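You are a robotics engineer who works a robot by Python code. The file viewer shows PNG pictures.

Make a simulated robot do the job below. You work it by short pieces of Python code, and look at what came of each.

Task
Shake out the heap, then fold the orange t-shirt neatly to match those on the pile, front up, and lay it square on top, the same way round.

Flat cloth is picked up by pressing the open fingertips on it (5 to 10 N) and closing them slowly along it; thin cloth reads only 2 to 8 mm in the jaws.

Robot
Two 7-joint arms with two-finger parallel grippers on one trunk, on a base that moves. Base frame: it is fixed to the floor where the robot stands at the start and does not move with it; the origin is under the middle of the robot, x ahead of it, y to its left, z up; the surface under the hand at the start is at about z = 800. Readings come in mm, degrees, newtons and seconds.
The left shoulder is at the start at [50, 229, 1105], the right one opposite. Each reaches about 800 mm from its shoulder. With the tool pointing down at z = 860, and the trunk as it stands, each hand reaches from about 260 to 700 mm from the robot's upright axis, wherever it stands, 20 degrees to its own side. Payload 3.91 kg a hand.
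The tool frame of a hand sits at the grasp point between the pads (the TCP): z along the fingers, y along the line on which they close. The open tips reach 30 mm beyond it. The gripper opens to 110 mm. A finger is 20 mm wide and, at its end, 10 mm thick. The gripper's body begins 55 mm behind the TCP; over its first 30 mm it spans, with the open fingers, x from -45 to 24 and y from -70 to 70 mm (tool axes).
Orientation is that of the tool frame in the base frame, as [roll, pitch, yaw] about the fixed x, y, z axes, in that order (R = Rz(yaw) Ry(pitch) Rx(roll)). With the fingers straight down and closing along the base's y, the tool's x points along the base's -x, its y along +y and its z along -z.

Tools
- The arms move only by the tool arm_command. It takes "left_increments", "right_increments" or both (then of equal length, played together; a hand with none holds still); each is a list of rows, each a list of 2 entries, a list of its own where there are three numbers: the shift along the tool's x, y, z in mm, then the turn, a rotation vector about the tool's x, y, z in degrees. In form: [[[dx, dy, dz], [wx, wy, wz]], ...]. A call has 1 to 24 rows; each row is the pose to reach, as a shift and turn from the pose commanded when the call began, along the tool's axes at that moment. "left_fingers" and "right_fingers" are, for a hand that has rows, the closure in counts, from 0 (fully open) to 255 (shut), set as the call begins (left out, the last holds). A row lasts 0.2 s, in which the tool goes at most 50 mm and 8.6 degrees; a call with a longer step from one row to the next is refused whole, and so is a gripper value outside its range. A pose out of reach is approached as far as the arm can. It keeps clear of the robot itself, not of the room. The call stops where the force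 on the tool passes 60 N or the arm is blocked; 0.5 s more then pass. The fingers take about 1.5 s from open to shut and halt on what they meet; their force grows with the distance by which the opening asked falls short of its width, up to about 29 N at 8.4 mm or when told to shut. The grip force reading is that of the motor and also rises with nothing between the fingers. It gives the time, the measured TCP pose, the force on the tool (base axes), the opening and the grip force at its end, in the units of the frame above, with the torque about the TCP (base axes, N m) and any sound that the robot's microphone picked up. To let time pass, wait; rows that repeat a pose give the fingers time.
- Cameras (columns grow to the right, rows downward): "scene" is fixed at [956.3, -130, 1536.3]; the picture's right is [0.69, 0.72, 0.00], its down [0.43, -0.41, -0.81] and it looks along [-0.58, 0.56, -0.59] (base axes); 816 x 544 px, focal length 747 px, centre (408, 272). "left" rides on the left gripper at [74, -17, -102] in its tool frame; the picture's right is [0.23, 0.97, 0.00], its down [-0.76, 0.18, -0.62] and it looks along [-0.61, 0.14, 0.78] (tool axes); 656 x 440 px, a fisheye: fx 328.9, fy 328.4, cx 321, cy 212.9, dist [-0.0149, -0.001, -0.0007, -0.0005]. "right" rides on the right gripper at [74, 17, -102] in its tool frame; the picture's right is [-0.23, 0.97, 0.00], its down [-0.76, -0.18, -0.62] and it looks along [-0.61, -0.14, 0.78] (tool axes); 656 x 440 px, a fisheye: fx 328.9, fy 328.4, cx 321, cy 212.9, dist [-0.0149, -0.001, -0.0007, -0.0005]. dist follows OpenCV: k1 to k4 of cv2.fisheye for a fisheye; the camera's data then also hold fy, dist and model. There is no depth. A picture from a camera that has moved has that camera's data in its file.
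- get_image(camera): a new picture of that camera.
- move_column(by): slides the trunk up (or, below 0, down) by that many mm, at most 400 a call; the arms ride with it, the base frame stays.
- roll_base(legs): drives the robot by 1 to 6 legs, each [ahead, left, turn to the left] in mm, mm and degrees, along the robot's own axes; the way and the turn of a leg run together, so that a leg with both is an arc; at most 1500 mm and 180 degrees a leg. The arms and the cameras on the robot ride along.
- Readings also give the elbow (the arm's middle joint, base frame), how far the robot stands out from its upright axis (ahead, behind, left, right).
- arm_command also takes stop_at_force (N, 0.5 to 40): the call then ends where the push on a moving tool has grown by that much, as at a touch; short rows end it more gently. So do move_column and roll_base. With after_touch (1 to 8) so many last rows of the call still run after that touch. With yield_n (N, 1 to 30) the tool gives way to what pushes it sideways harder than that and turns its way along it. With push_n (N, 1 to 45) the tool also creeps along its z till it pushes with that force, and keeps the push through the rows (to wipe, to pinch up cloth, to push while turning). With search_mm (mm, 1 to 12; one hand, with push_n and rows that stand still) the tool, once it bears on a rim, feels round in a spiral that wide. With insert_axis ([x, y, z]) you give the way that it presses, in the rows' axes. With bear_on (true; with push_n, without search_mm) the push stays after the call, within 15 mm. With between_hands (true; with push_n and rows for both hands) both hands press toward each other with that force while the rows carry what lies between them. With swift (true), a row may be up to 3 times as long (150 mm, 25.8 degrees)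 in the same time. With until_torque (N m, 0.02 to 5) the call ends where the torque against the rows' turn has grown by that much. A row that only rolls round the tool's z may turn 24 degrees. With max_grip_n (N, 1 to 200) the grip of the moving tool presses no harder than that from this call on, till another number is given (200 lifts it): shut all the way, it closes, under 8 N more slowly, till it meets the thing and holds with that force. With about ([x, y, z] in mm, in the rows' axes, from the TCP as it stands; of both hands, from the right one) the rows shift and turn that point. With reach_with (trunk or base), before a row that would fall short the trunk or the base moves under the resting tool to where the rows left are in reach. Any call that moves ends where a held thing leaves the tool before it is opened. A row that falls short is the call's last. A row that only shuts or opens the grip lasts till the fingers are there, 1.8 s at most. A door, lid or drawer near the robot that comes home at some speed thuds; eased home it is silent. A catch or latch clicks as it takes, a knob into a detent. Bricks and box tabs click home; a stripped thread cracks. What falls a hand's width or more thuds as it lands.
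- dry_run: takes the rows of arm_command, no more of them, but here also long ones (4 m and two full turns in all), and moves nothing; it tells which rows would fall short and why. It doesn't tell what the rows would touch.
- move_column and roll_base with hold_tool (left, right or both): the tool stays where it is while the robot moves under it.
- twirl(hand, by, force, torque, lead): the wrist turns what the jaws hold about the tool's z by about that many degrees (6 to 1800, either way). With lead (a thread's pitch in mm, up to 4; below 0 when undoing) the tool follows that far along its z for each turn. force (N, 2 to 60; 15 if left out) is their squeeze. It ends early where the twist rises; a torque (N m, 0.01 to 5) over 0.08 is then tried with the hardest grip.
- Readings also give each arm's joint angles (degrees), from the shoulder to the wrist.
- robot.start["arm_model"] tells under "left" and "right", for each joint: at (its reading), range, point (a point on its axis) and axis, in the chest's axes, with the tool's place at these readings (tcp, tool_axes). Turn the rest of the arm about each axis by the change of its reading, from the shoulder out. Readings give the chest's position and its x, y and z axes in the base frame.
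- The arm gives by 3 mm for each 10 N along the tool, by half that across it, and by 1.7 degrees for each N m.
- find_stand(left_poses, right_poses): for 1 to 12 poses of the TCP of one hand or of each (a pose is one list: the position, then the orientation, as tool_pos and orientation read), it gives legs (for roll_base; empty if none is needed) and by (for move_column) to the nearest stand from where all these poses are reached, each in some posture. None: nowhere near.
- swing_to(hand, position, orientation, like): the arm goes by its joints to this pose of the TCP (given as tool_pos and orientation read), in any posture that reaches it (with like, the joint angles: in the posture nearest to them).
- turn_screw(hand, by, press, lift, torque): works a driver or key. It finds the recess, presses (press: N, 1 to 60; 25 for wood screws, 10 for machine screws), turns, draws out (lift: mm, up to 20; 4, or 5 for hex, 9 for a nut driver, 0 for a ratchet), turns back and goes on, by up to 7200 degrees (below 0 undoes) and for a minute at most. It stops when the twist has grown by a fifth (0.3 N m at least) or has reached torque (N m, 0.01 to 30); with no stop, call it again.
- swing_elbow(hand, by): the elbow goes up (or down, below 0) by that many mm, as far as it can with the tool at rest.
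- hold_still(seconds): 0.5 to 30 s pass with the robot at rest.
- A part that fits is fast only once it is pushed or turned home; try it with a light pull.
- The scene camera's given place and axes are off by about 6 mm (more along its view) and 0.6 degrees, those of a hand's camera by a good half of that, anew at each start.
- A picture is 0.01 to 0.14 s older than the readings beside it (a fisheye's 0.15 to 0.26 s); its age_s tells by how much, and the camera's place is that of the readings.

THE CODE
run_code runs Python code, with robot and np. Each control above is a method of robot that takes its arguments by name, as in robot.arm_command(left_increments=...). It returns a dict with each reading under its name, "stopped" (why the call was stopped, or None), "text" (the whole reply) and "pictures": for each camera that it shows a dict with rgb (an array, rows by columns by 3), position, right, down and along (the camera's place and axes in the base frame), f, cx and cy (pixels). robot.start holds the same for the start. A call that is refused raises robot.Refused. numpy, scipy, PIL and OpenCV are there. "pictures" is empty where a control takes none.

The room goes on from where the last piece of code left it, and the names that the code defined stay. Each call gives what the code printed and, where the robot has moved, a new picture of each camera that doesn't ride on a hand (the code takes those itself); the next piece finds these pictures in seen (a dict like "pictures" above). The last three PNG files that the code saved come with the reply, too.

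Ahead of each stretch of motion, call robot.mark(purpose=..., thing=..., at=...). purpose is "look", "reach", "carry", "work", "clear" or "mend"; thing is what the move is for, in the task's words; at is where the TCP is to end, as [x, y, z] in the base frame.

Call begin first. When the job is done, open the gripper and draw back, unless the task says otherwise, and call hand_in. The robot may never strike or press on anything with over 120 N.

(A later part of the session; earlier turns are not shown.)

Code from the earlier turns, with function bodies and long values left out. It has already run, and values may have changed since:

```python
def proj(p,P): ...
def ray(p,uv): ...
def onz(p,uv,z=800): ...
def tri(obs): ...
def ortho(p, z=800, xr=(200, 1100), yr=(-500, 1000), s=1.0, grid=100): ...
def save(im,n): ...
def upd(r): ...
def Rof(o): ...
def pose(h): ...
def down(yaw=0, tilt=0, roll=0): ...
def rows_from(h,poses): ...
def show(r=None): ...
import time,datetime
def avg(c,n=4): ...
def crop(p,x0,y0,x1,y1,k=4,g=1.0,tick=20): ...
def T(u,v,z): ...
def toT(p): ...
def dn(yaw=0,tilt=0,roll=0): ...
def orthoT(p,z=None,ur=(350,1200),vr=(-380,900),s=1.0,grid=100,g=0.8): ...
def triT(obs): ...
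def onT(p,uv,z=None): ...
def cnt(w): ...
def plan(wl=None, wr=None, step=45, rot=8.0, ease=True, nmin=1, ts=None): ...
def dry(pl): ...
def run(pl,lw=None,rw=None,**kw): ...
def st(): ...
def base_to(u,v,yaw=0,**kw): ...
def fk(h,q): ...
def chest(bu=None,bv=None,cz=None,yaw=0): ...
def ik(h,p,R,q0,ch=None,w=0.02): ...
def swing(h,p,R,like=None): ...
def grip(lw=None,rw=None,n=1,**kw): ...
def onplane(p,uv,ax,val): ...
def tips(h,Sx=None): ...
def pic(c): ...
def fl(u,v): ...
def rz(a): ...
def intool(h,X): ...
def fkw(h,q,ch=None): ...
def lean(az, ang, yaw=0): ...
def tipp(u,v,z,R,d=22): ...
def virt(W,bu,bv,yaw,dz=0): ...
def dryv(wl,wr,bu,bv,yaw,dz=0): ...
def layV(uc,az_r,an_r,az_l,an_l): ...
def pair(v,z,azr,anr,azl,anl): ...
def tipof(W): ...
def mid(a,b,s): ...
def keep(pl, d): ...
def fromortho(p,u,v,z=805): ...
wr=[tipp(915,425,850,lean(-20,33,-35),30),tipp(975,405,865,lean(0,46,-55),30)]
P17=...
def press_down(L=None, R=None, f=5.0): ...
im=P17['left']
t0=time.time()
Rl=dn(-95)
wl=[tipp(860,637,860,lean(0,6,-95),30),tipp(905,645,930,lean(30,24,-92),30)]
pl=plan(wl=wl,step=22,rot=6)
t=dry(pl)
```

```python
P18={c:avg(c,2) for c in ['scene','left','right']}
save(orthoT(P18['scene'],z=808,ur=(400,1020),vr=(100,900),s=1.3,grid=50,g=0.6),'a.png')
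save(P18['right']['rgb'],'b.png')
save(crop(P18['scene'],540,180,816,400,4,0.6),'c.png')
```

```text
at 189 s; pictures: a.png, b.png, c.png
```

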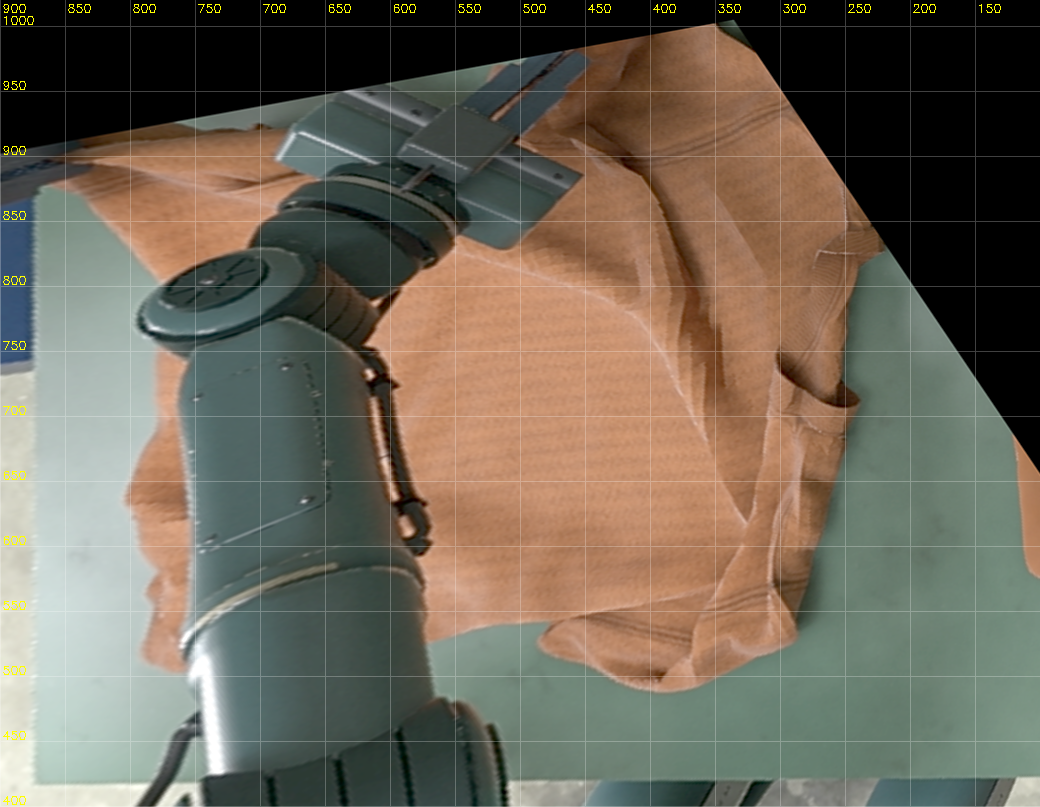

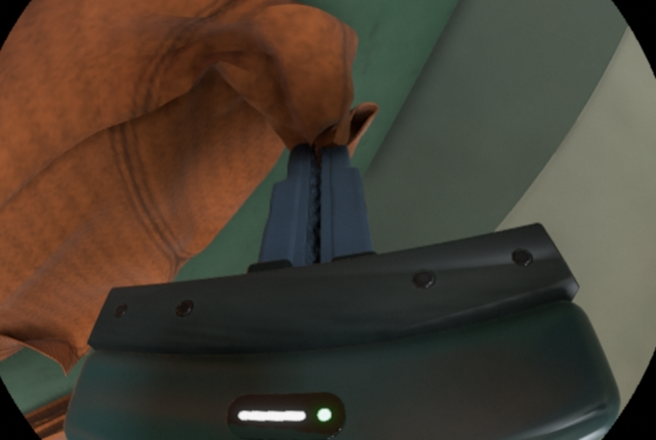

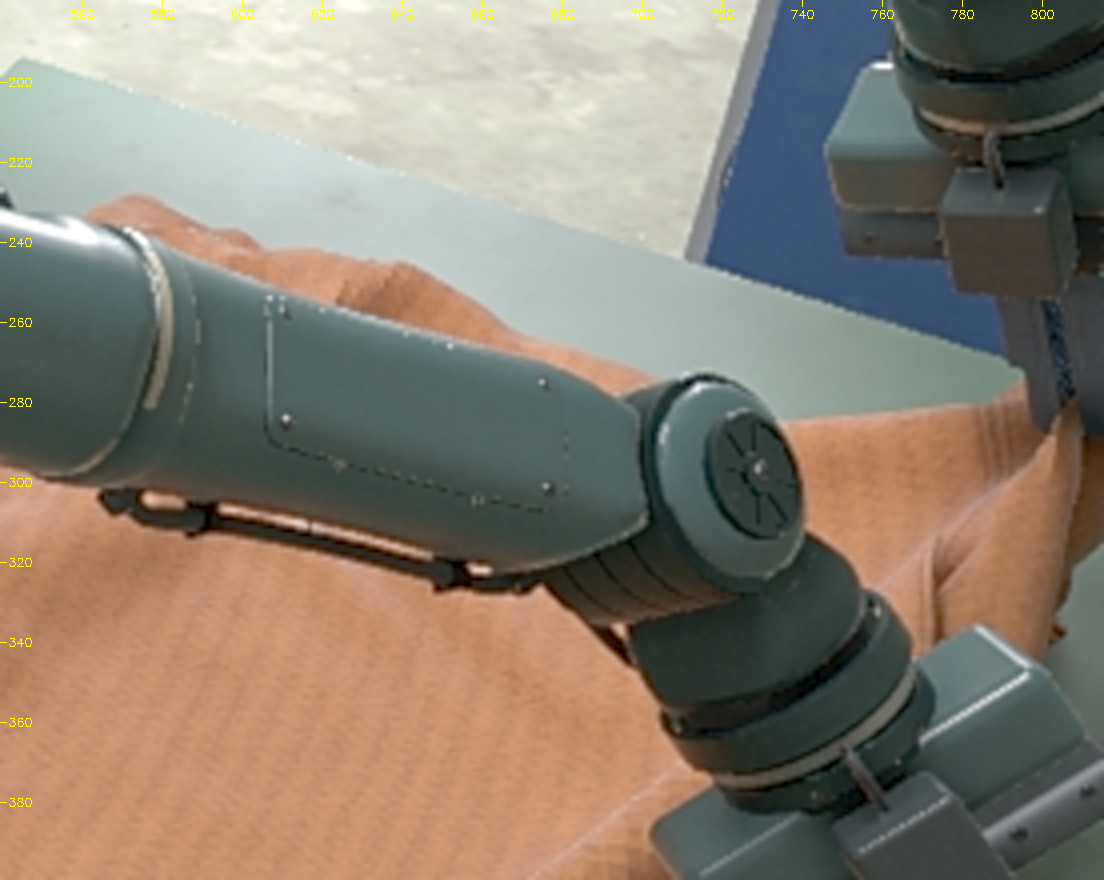

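```python
t0=time.time()
robot.mark(purpose='mend',thing='the t-shirt, set down to lay it out again',at=T(950,420,845).tolist())
wl=[tipp(915,640,830,lean(20,22,-92),30)]
wr=[tipp(985,425,825,lean(0,46,-55),30)]
pl=plan(wl=wl,wr=wr,step=35); t=dry(pl); print(t)
r=run(pl)
r=grip(lw=36,rw=36)
SG=(200,345,15)
lT=virt([(T(560,330,985),dn(-10,0))],*SG)[0]; rT=virt([(T(870,270,975),lean(0,22,5))],*SG)[0]
wl=[(T(870,640,930),lean(20,18,-88)),lT]
wr=[(T(945,420,905),lean(0,42,-50)),rT]
pl=plan(wl=wl,wr=wr,step=45); t=dry(pl); print(t)
if 'every' in t:
    robot.mark(purpose='reach',thing='the t-shirt shoulders',at=T(870,270,975).tolist())
    r=run(pl,lw=60,rw=60)
    r=base_to(*SG); st()
    P19={c:avg(c,2) for c in ['scene','left','right']}
    save(P19['left']['rgb'],'a.png'); save(P19['right']['rgb'],'b.png')
print(time.time()-t0)
```

```text
every row is in reach
  >> ["left joints allow a turn about the tool's z of: [120.0, -230.0]", "right joints allow a turn about the tool's z of: [250.0, -120.0]", 'stops so far: 1']
every row is in reach
  >> ["left joints allow a turn about the tool's z of: [240.0, -100.0]", "right joints allow a turn about the tool's z of: [300.0, -40.0]", 'stops so far: 1']
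left T [557.3 332.8 984.9] z [ 0. -0. -1.] y [ 0.18  0.98 -0.  ] F [ 0.1 -0.2 -0.2] w 59.9 g 0.0 J [ 94  -3 -81  92  94 -98  71] el [ 494.  624. 1129.]
right T [869.2 270.7 974.1] z [ 0.38  0.   -0.93] y [-0.08  1.   -0.03] F [-0.2  0.1  0. ] w 59.6 g 0.1 J [ 111   32 -118   73  -86   66 -131] el [ 589.   58. 1194.]
t 197.1 base T [197. 349.] 14.7 chest z 1103.6 out [660.0, 300.0, 300.0, 450.0]
59.01303505897522
at 197 s; pictures: scene, a.png, b.png
```

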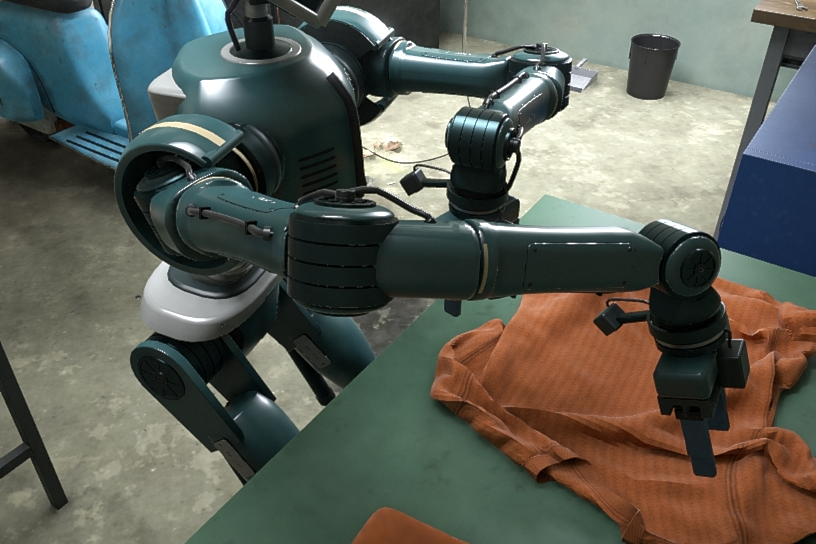

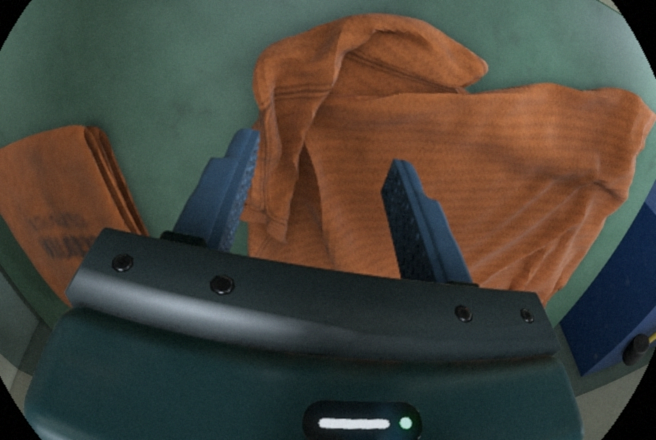

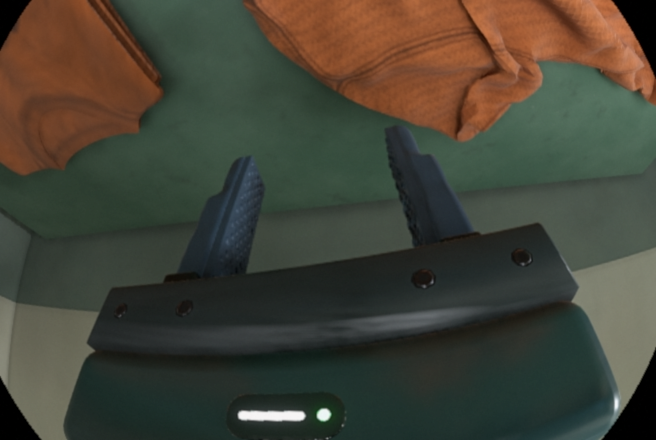

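```python
save(crop(P19['left'],210,0,420,260,4,0.6,10),'a.png')
save(crop(P19['scene'],415,305,590,495,5,0.6,10),'b.png')
save(orthoT(P19['right'],z=808,ur=(820,1080),vr=(170,480),s=3,grid=20,g=0.6),'c.png')
```

```text
at 197 s; pictures: a.png, b.png, c.png
```

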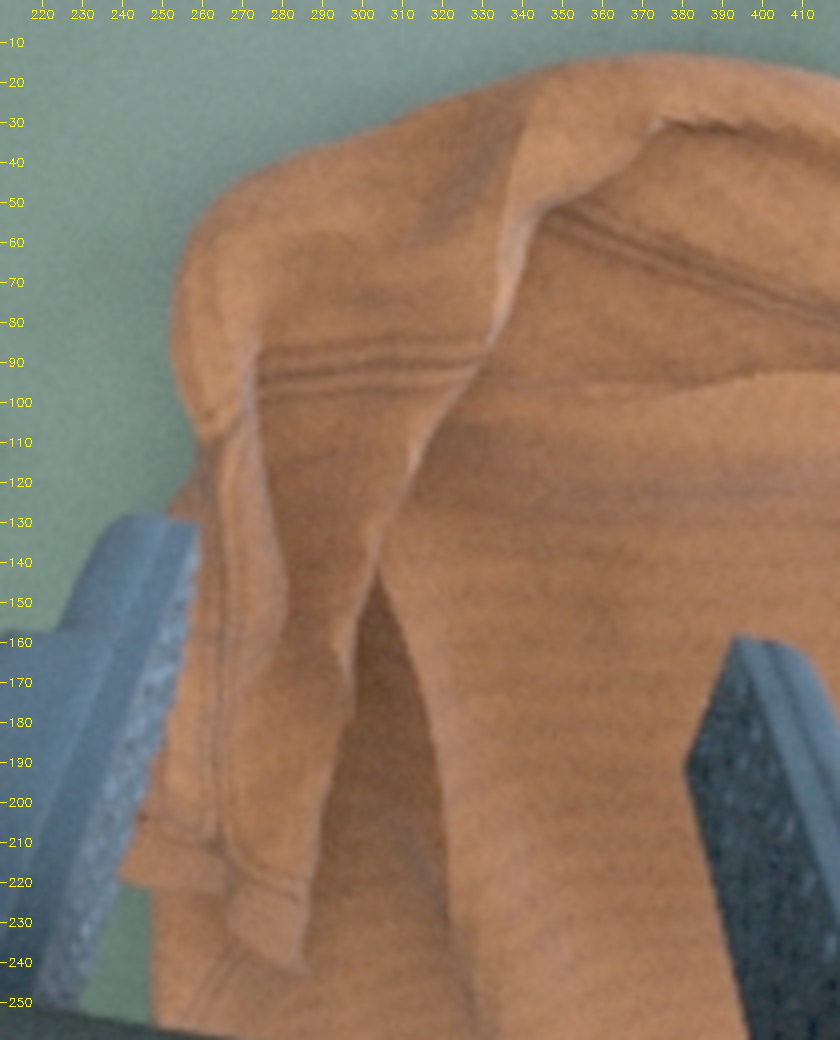

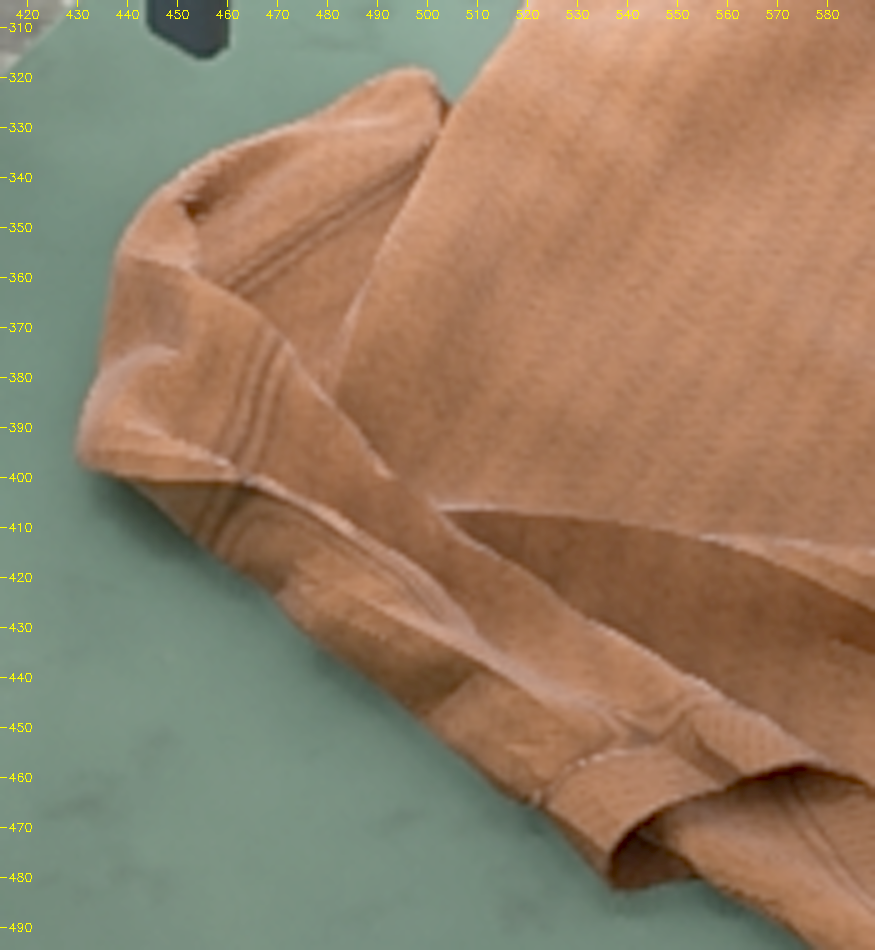

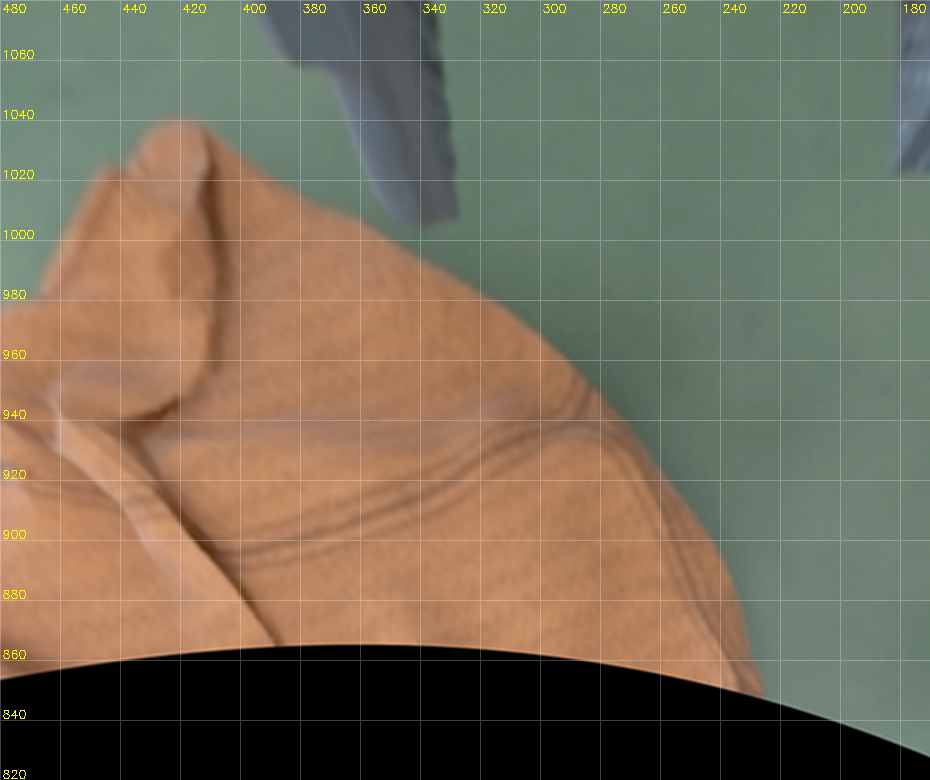

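```python
a,b,c=P19['scene'],P19['left'],P19['right']
for n,(x,y) in dict(Tj=((464,400.5),(264,105)),neck=((541,452),(264,211)),trail=((471,373),(331,88)),armback=((460,362),(347,54)),collar=((551,441),(284,224)),ridge=((505,428),(278,160))).items():
    print(n,triT([(a,x),(b,y)]))
print('farT',[onT(c,proj(c,T(938,287,808)),z) for z in (808,820,830)])
save(crop(P19['scene'],600,430,816,544,5,0.6,10),'b.png')
```

```text
Tj (array([577.9, 287.4, 828.2]), array([1.6, 2.5]))
neck (array([697.9, 277.8, 815.9]), array([0.5, 0.6]))
trail (array([560.2, 340.6, 826.8]), array([0.1, 0.2]))
armback (array([533., 353., 823.]), array([1.4, 2.4]))
collar (array([704.4, 297.4, 824.3]), array([3.3, 4. ]))
ridge (array([639.6, 293.9, 808.7]), array([0.5, 0.7]))
farT [array([938., 287., 808.]), array([928.8, 286.7, 820. ]), array([921.1, 286.5, 830. ])]
at 197 s; pictures: b.png
```

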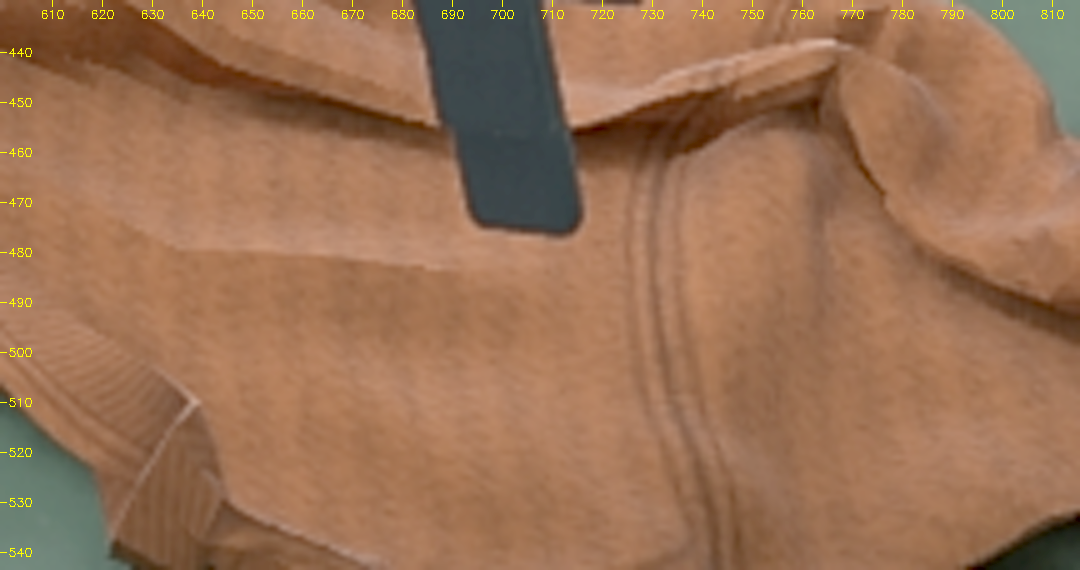

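```python
t0=time.time()
Rl=dn(-3); Rr=lean(33,24,33)
wl=[tipp(584,290,865,Rl,30),tipp(586,284,811,Rl,30)]
wr=[tipp(905,268,865,Rr,30),tipp(923,279,809,Rr,30)]
robot.mark(purpose='reach',thing='the t-shirt shoulders',at=wr[-1][0].tolist())
pl=plan(wl=wl,wr=wr,step=24); t=dry(pl); print(t)
if 'every' in t:
    r=run(pl,lw=32,rw=38); st()
    save(crop(pic('left'),200,30,460,260,3.5,0.6),'a.png'); save(crop(pic('right'),200,30,460,260,3.5,0.6),'b.png')
print(time.time()-t0)
```

```text
right hand would fall short: row 9 (row 9: joint 7 at its end (1 is at the shoulder); short by 11.0 mm and 0.0 degrees; another posture of the arm reaches the last pose; with reach_with the robot looks for a place from which the rows are in reach)
0.3856847286224365
at 197 s; pictures: scene
```

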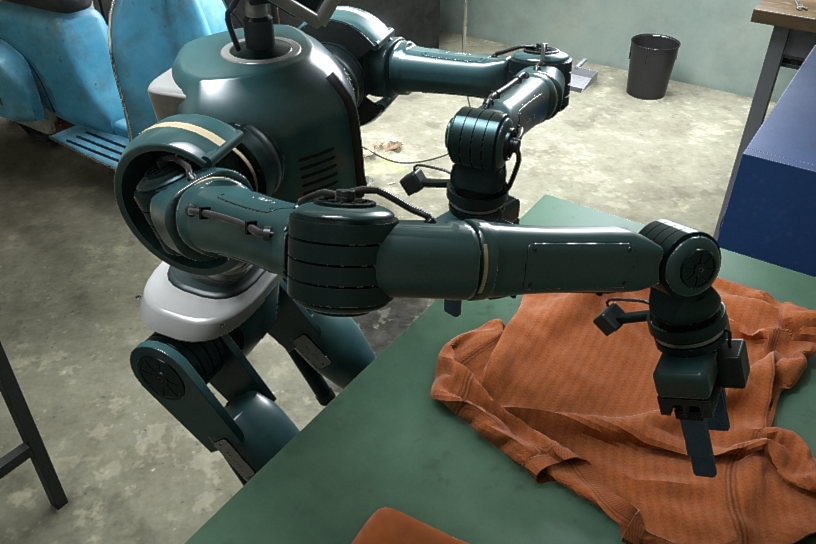

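```python
t0=time.time()
Rl=dn(-3); Rr=lean(24,22,24)
wl=[tipp(584,290,865,Rl,30),tipp(586,284,811,Rl,30)]
wr=[tipp(905,272,865,Rr,30),tipp(923,279,809,Rr,30)]
pl=plan(wl=wl,wr=wr,step=24); t=dry(pl); print(t)
if 'every' in t:
    r=run(pl,lw=32,rw=40); st()
    save(crop(pic('left'),200,30,460,260,3.5,0.6),'a.png'); save(crop(pic('right'),200,30,460,260,3.5,0.6),'b.png')
print(time.time()-t0)
```

```text
every row is in reach
  >> ["left joints allow a turn about the tool's z of: [240.0, -100.0]", "right joints allow a turn about the tool's z of: [340.0, -10.0]", 'stops so far: 1']
left T [586.7 284.4 841.8] z [-0.  0. -1.] y [ 0.05  1.   -0.  ] F [0.1 0.1 0. ] w 31.9 g 0.1 J [ 82 -13 -95  76  83 -85  72] el [ 494.  569. 1059.]
right T [912.2 274.3 837.1] z [ 0.34  0.15 -0.93] y [-0.4   0.92 -0.  ] F [-0.   0.3 -0.3] w 40.7 g 0.0 J [  91   28 -114   54  -82   51 -162] el [ 609.   84. 1101.]
t 199.9 base T [197. 348.] 14.7 chest z 1104.0 out [700.0, 300.0, 300.0, 430.0]
18.675071716308594
at 200 s; pictures: scene, a.png, b.png
```

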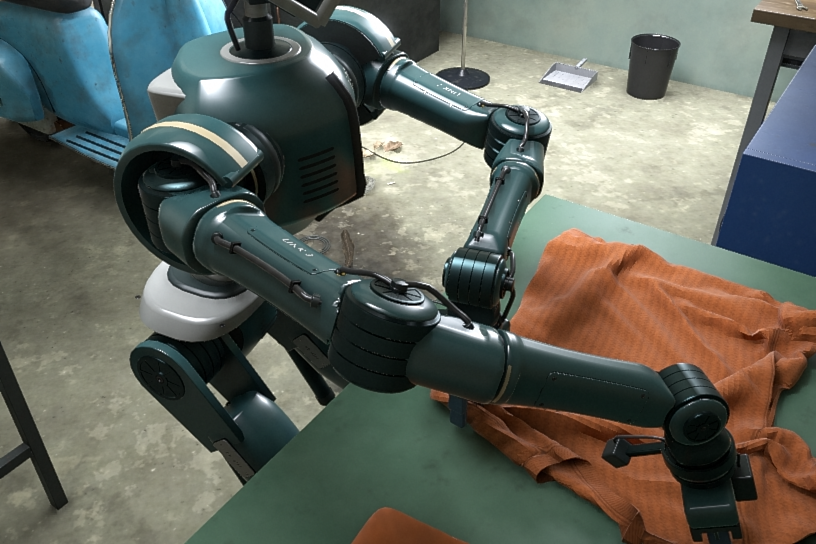

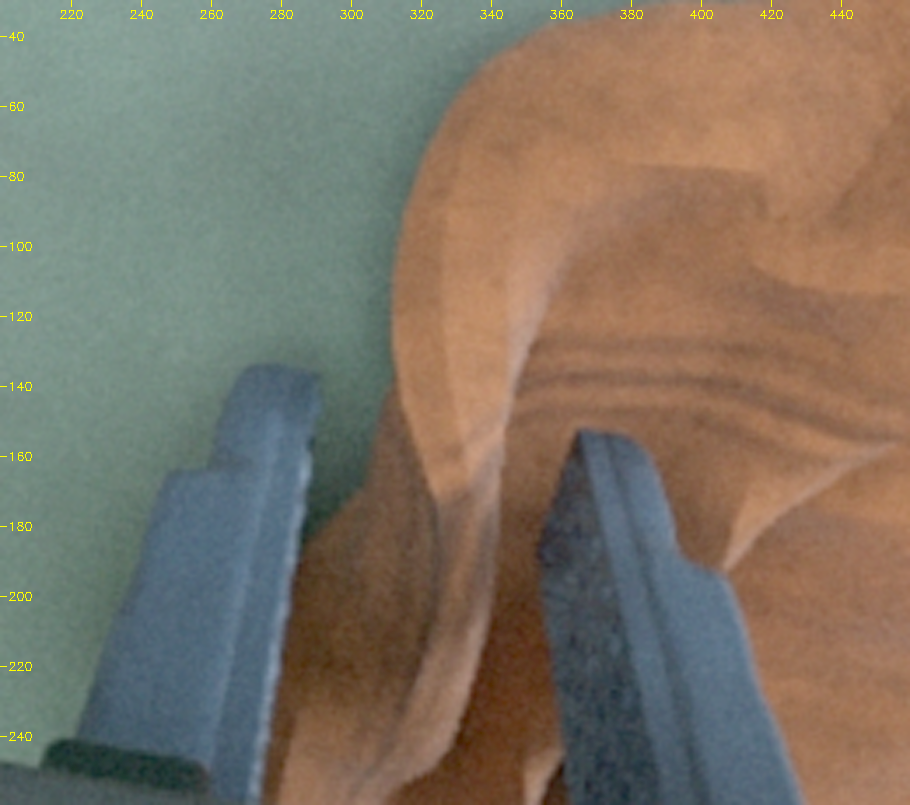

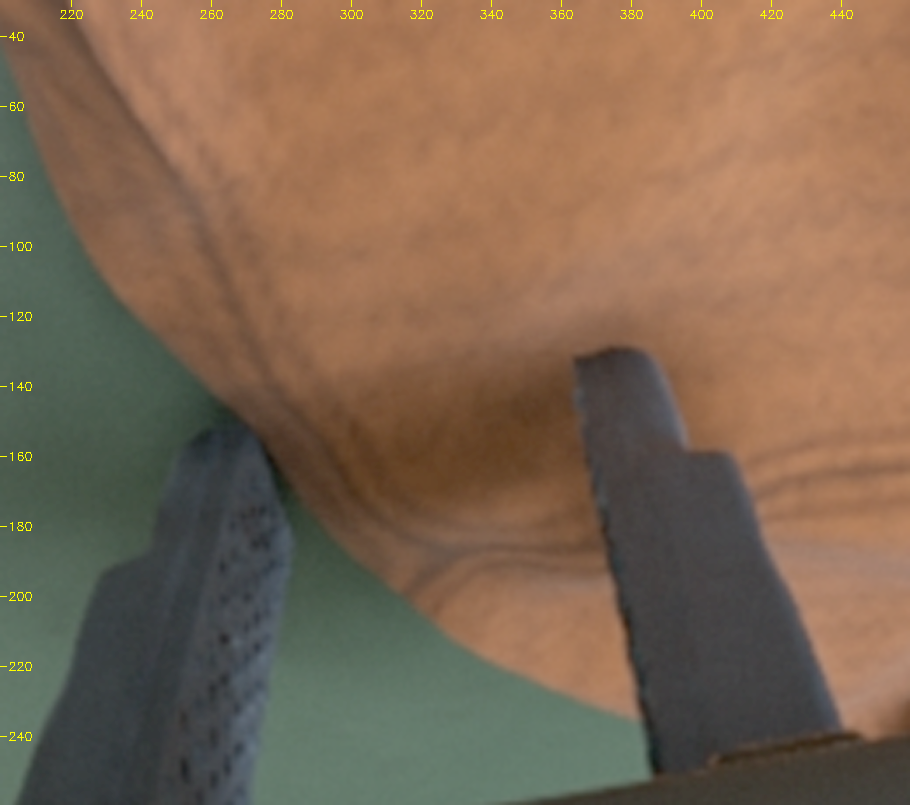

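```python
t0=time.time()
pL,RL=pose('left');pR,RR=pose('right')
r=run({'left':[(pL-[0,0,1],RL)]*5,'right':[(pR-[0,0,4],RR)]*5},lw=0,rw=0); st()
save(crop(pic('left'),200,30,460,260,3,0.6),'a.png'); save(crop(pic('right'),200,30,460,260,3,0.6),'b.png')
uc=672; hw=168
def pr(v,z,R_l,R_r,dz=0): return tipp(uc-hw,v,z,R_l),tipp(uc+hw,v,z+dz,R_r)
SA=(188,490,30)
K=[pr(850,1470,lean(20,42,-25),lean(42,60,35)),pr(845,1420,lean(20,40,-25),lean(42,58,35)),pr(760,1365,lean(15,32,-25),lean(35,46,32)),pr(660,1255,lean(10,20,-25),lean(30,35,30)),pr(540,1115,lean(0,5,-25),lean(15,22,25))]
print(dryv([k[0] for k in K],[k[1] for k in K],*SA,150))
print(time.time()-t0)
```

```text
>> ["left joints allow a turn about the tool's z of: [240.0, -100.0]", "right joints allow a turn about the tool's z of: [340.0, -10.0]", 'stops so far: 1']
left T [586.1 284.4 840.6] z [-0.  0. -1.] y [ 0.05  1.   -0.  ] F [0.1 0.1 0.2] w 2.5 g 29.2 J [ 81 -13 -95  76  83 -85  72] el [ 494.  569. 1058.]
right T [912.7 275.3 835. ] z [ 0.34  0.16 -0.93] y [-0.41  0.91  0.  ] F [0.1 0.2 3.1] w 4.3 g 8.3 J [  90   28 -113   53  -82   51 -163] el [ 609.   85. 1098.]
t 201.0 base T [197. 348.] 14.7 chest z 1104.1 out [700.0, 300.0, 300.0, 430.0]
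right hand would fall short: row 1 (row 1: the arm is stretched; short by 50.0 mm and 3.0 degrees; another posture of the arm reaches the last pose; with reach_with the robot looks for a place from which the rows are in reach)
17.79716730117798
at 201 s; pictures: scene, a.png, b.png
```

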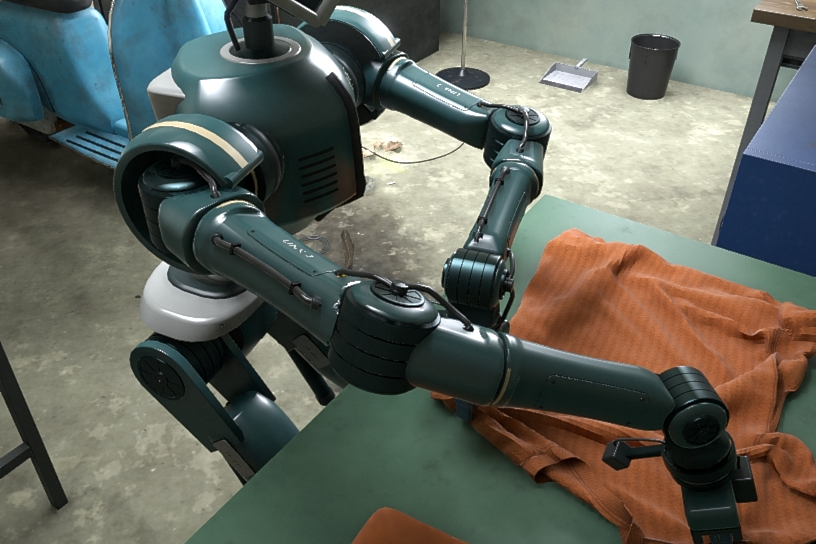

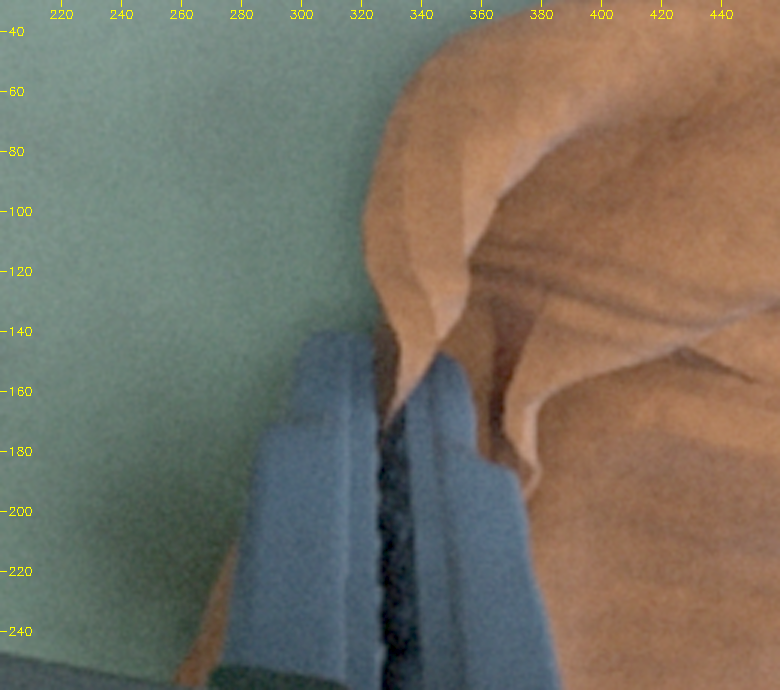

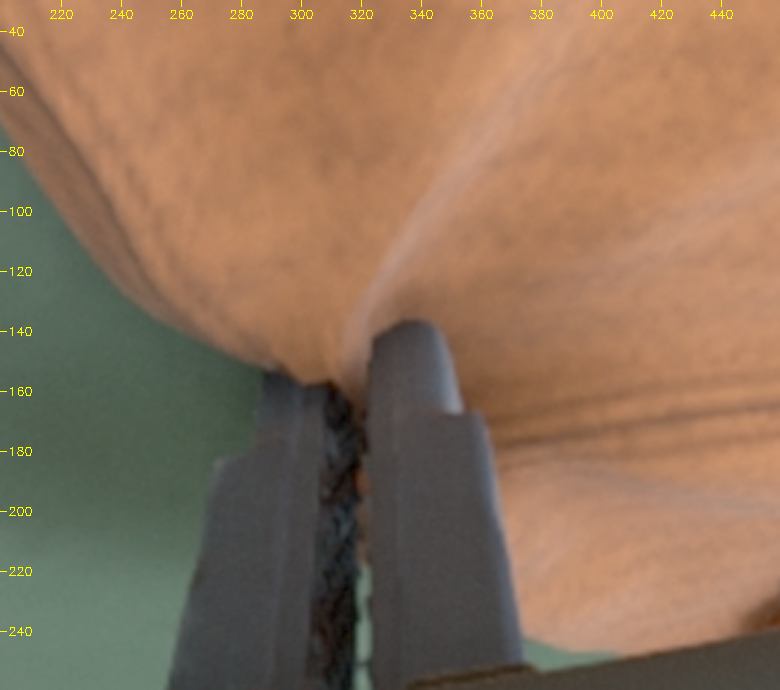

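```python
t0=time.time()
K=[pr(838,1450,lean(20,42,-25),lean(44,76,35)),pr(800,1400,lean(20,38,-25),lean(42,66,35)),pr(730,1345,lean(15,32,-25),lean(35,50,32)),pr(640,1245,lean(10,20,-25),lean(30,35,30)),pr(535,1120,lean(0,5,-25),lean(15,22,25))]
print(dryv([k[0] for k in K],[k[1] for k in K],*SA,150))
l0,r0=virt([K[0][0]],*SA,150)[0],virt([K[0][1]],*SA,150)[0]
print(toT(l0[0]),toT(r0[0]))
wl=[tipp(575,310,900,dn(-8)),tipp(555,440,1100,lean(5,18,-20)),l0]
wr=[tipp(908,295,900,lean(24,28,22)),tipp(885,400,1100,lean(28,48,22)),r0]
pl=plan(wl=wl,wr=wr,step=42)
print([round(np.linalg.norm(tipof(a)-tipof(b))) for a,b in zip(pl['left'],pl['right'])])
t=dry(pl); print(t)
if 'every' in t:
    robot.mark(purpose='mend',thing='the t-shirt, lifted by its shoulders to lay it out again',at=(r0[0]+[0,0,150]).tolist())
    r=run(pl); st()
    r=upd(robot.move_column(by=150)); st()
    save(pic('left')['rgb'],'a.png'); save(pic('right')['rgb'],'b.png')
print(time.time()-t0)
```

```text
every row is in reach
[ 578.47777667  599.42919531 1316.34918616] [ 898.51643618  501.72296317 1305.3222817 ]
[334, 333, 333, 333, 333, 333, 332, 332, 333, 333, 333, 334, 335, 336]
every row is in reach
  >> ["left joints allow a turn about the tool's z of: [170.0, -160.0]", "right joints allow a turn about the tool's z of: [320.0, -40.0]", 'stops so far: 1']
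left T [ 576.4  599.8 1316.5] z [ 0.67  0.06 -0.74] y [0.46 0.75 0.48] F [ 0.6  0.2 -0.4] w 2.5 g 29.3 J [ 131   37  -72   95   94 -102    7] el [ 328.  797. 1277.]
right T [ 899.6  502.8 1302.4] z [ 0.85  0.46 -0.24] y [-0.44  0.89  0.15] F [-0.6  0.2 -0.7] w 4.1 g 7.4 J [ 122    8 -104   50 -105   40 -126] el [ 565.  184. 1266.]
t 204.8 base T [197. 348.] 14.7 chest z 1103.5 out [750.0, 300.0, 470.0, 320.0]
left T [ 577.   599.9 1465.2] z [ 0.67  0.06 -0.74] y [0.46 0.75 0.47] F [ 0.4 -0.3 -0.7] w 2.5 g 29.4 J [ 131   38  -73   95   95 -101    7] el [ 326.  798. 1428.]
right T [ 899.3  502.6 1451.3] z [ 0.85  0.46 -0.25] y [-0.44  0.89  0.15] F [-0.4  0.6 -0.7] w 4.1 g 7.7 J [ 123    8 -105   50 -105   39 -125] el [ 563.  183. 1417.]
t 207.6 base T [197. 348.] 14.7 chest z 1253.4 out [750.0, 300.0, 470.0, 320.0]
70.97885322570801
at 209 s; pictures: scene, a.png, b.png
```

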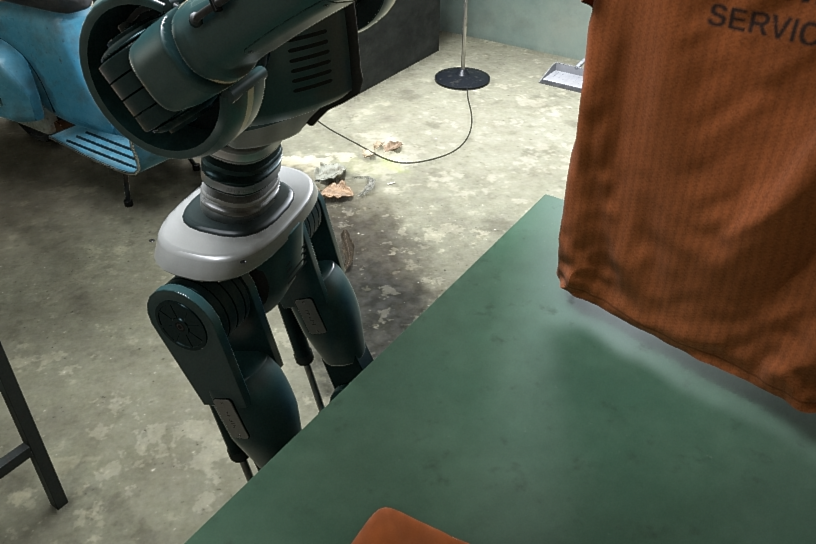

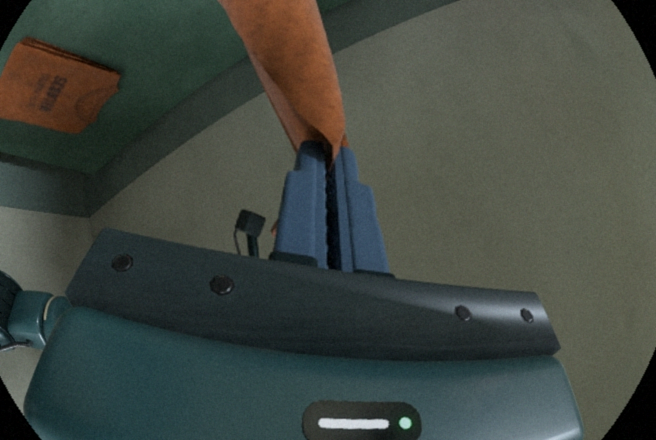

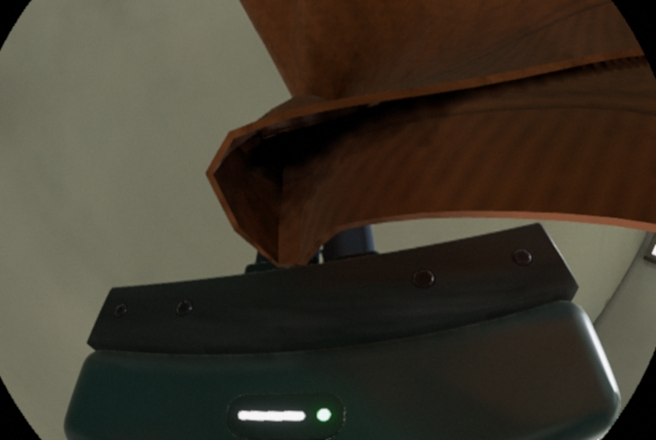

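```python
t0=time.time()
p=pic('scene')
for uv in [(562,290),(690,352),(805,412)]: print([onplane(p,uv,1,v) for v in(500,550,600,650)])
robot.mark(purpose='carry',thing='the t-shirt, to lay it face down on the table',at=K[0][1][0].tolist())
r=base_to(*SA); st()
p=pic('scene')
save(crop(p,520,0,816,400,2.6,0.6),'c.png')
print(time.time()-t0)
```

```text
[array([613., 500., 892.]), array([596., 550., 853.]), array([578., 600., 814.]), array([560., 650., 774.])]
[array([802., 500., 868.]), array([795., 550., 827.]), array([789., 600., 787.]), array([782., 650., 746.])]
[array([953., 500., 842.]), array([955., 550., 800.]), array([958., 600., 758.]), array([961., 650., 716.])]
STOPPED stopped in leg 1: the robot was blocked (the scanner: something stands in the base's way); the commanded pose is now the measured one
left T [ 530.4  744.3 1466.2] z [ 0.65  0.16 -0.74] y [0.34 0.81 0.47] F [ 0.3  0.  -0.5] w 2.5 g 28.7 J [ 132   37  -73   95   95 -102    7] el [ 251.  898. 1429.]
right T [ 865.   701.2 1452. ] z [ 0.76  0.6  -0.24] y [-0.58  0.8   0.15] F [-0.4  0.4 -0.5] w 4.1 g 7.7 J [ 123    8 -105   50 -105   39 -125] el [ 585.  332. 1417.]
t 214.9 base T [192. 436.] 24.1 chest z 1253.4 out [750.0, 300.0, 470.0, 320.0]
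45.64829993247986
at 216 s; pictures: scene, c.png
```

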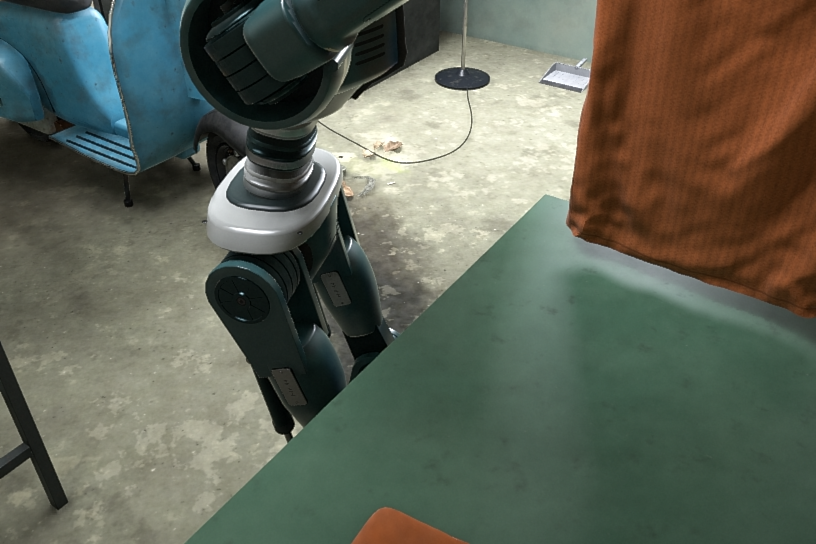

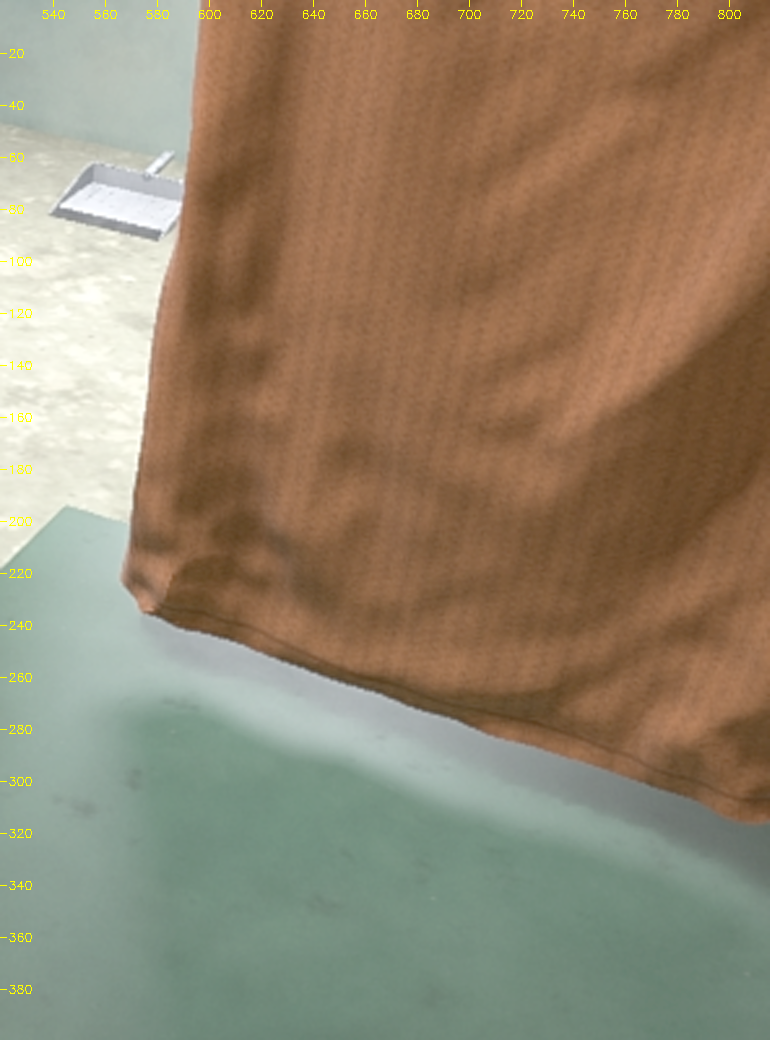

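```python
t0=time.time()
r=base_to(166,500,30); st()
p=pic('scene')
save(crop(p,520,0,816,400,2.6,0.6),'c.png')
for h in('left','right'): print(toT(tipof(pose(h))))
print(time.time()-t0)
```

```text
left T [ 471.3  841.6 1466. ] z [ 0.63  0.23 -0.74] y [0.25 0.84 0.47] F [ 0.4  0.1 -0.8] w 2.5 g 28.8 J [ 132   37  -73   95   95 -102    6] el [ 178.  966. 1429.]
right T [ 808.5  832.5 1452.3] z [ 0.7   0.67 -0.24] y [-0.66  0.74  0.15] F [-0.8  0.6 -0.8] w 4.1 g 7.0 J [ 123    8 -105   50 -105   39 -125] el [ 567.  436. 1417.]
t 217.3 base T [169. 494.] 29.8 chest z 1253.5 out [750.0, 300.0, 470.0, 320.0]
[ 485.14767718  846.64111882 1449.68127435]
[ 823.85543954  847.27281407 1446.94103372]
21.950541734695435
at 218 s; pictures: scene, c.png
```

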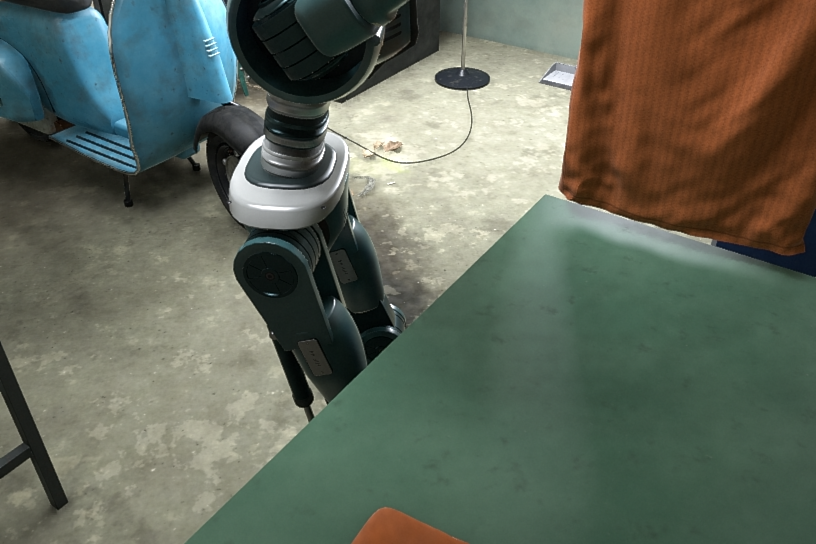

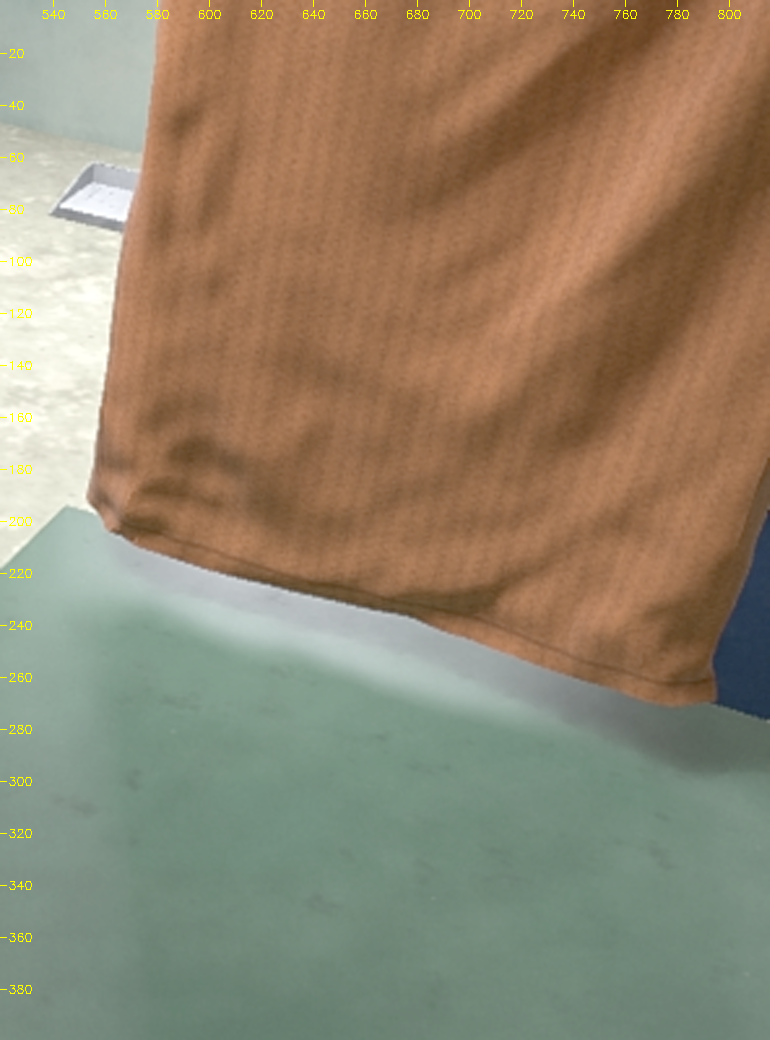

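```python
t0=time.time()
uc=662; hw=169
K=[pr(812,1424,lean(20,40,-25),lean(44,70,35)),pr(735,1352,lean(15,32,-25),lean(37,54,32)),pr(640,1255,lean(10,20,-25),lean(30,37,30)),pr(530,1140,lean(0,5,-25),lean(15,24,22))]
pl=keep(plan(wl=[k[0] for k in K],wr=[k[1] for k in K],step=34,rot=7),338)
t=dry(pl); print(len(pl['left']),t)
if 'every' in t:
    robot.mark(purpose='carry',thing='the t-shirt, laid face down on the table',at=T(830,200,845).tolist())
    r=run(pl); st()
    save(crop(pic('scene'),440,60,816,400,3,0.6),'a.png')
print(time.time()-t0)
```

```text
13 every row is in reach
  >> ["left joints allow a turn about the tool's z of: [220.0, -150.0]", "right joints allow a turn about the tool's z of: [300.0, -40.0]", 'stops so far: 2']
left T [ 490.9  529.5 1161.8] z [ 0.09  0.   -1.  ] y [0.42 0.91 0.04] F [ 0.2  0.3 -0.2] w 2.5 g 27.8 J [110  -7 -88  98 105 -86  50] el [ 377.  814. 1359.]
right T [ 821.6  526.9 1159.2] z [ 0.39  0.11 -0.91] y [-0.37  0.93 -0.05] F [-0.5  0.  -0.6] w 4.0 g 7.8 J [ 118   47 -117   89  -90   70 -131] el [ 610.  239. 1353.]
t 224.9 base T [169. 494.] 29.9 chest z 1254.2 out [600.0, 300.0, 300.0, 510.0]
68.08531403541565
at 226 s; pictures: scene, a.png
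```

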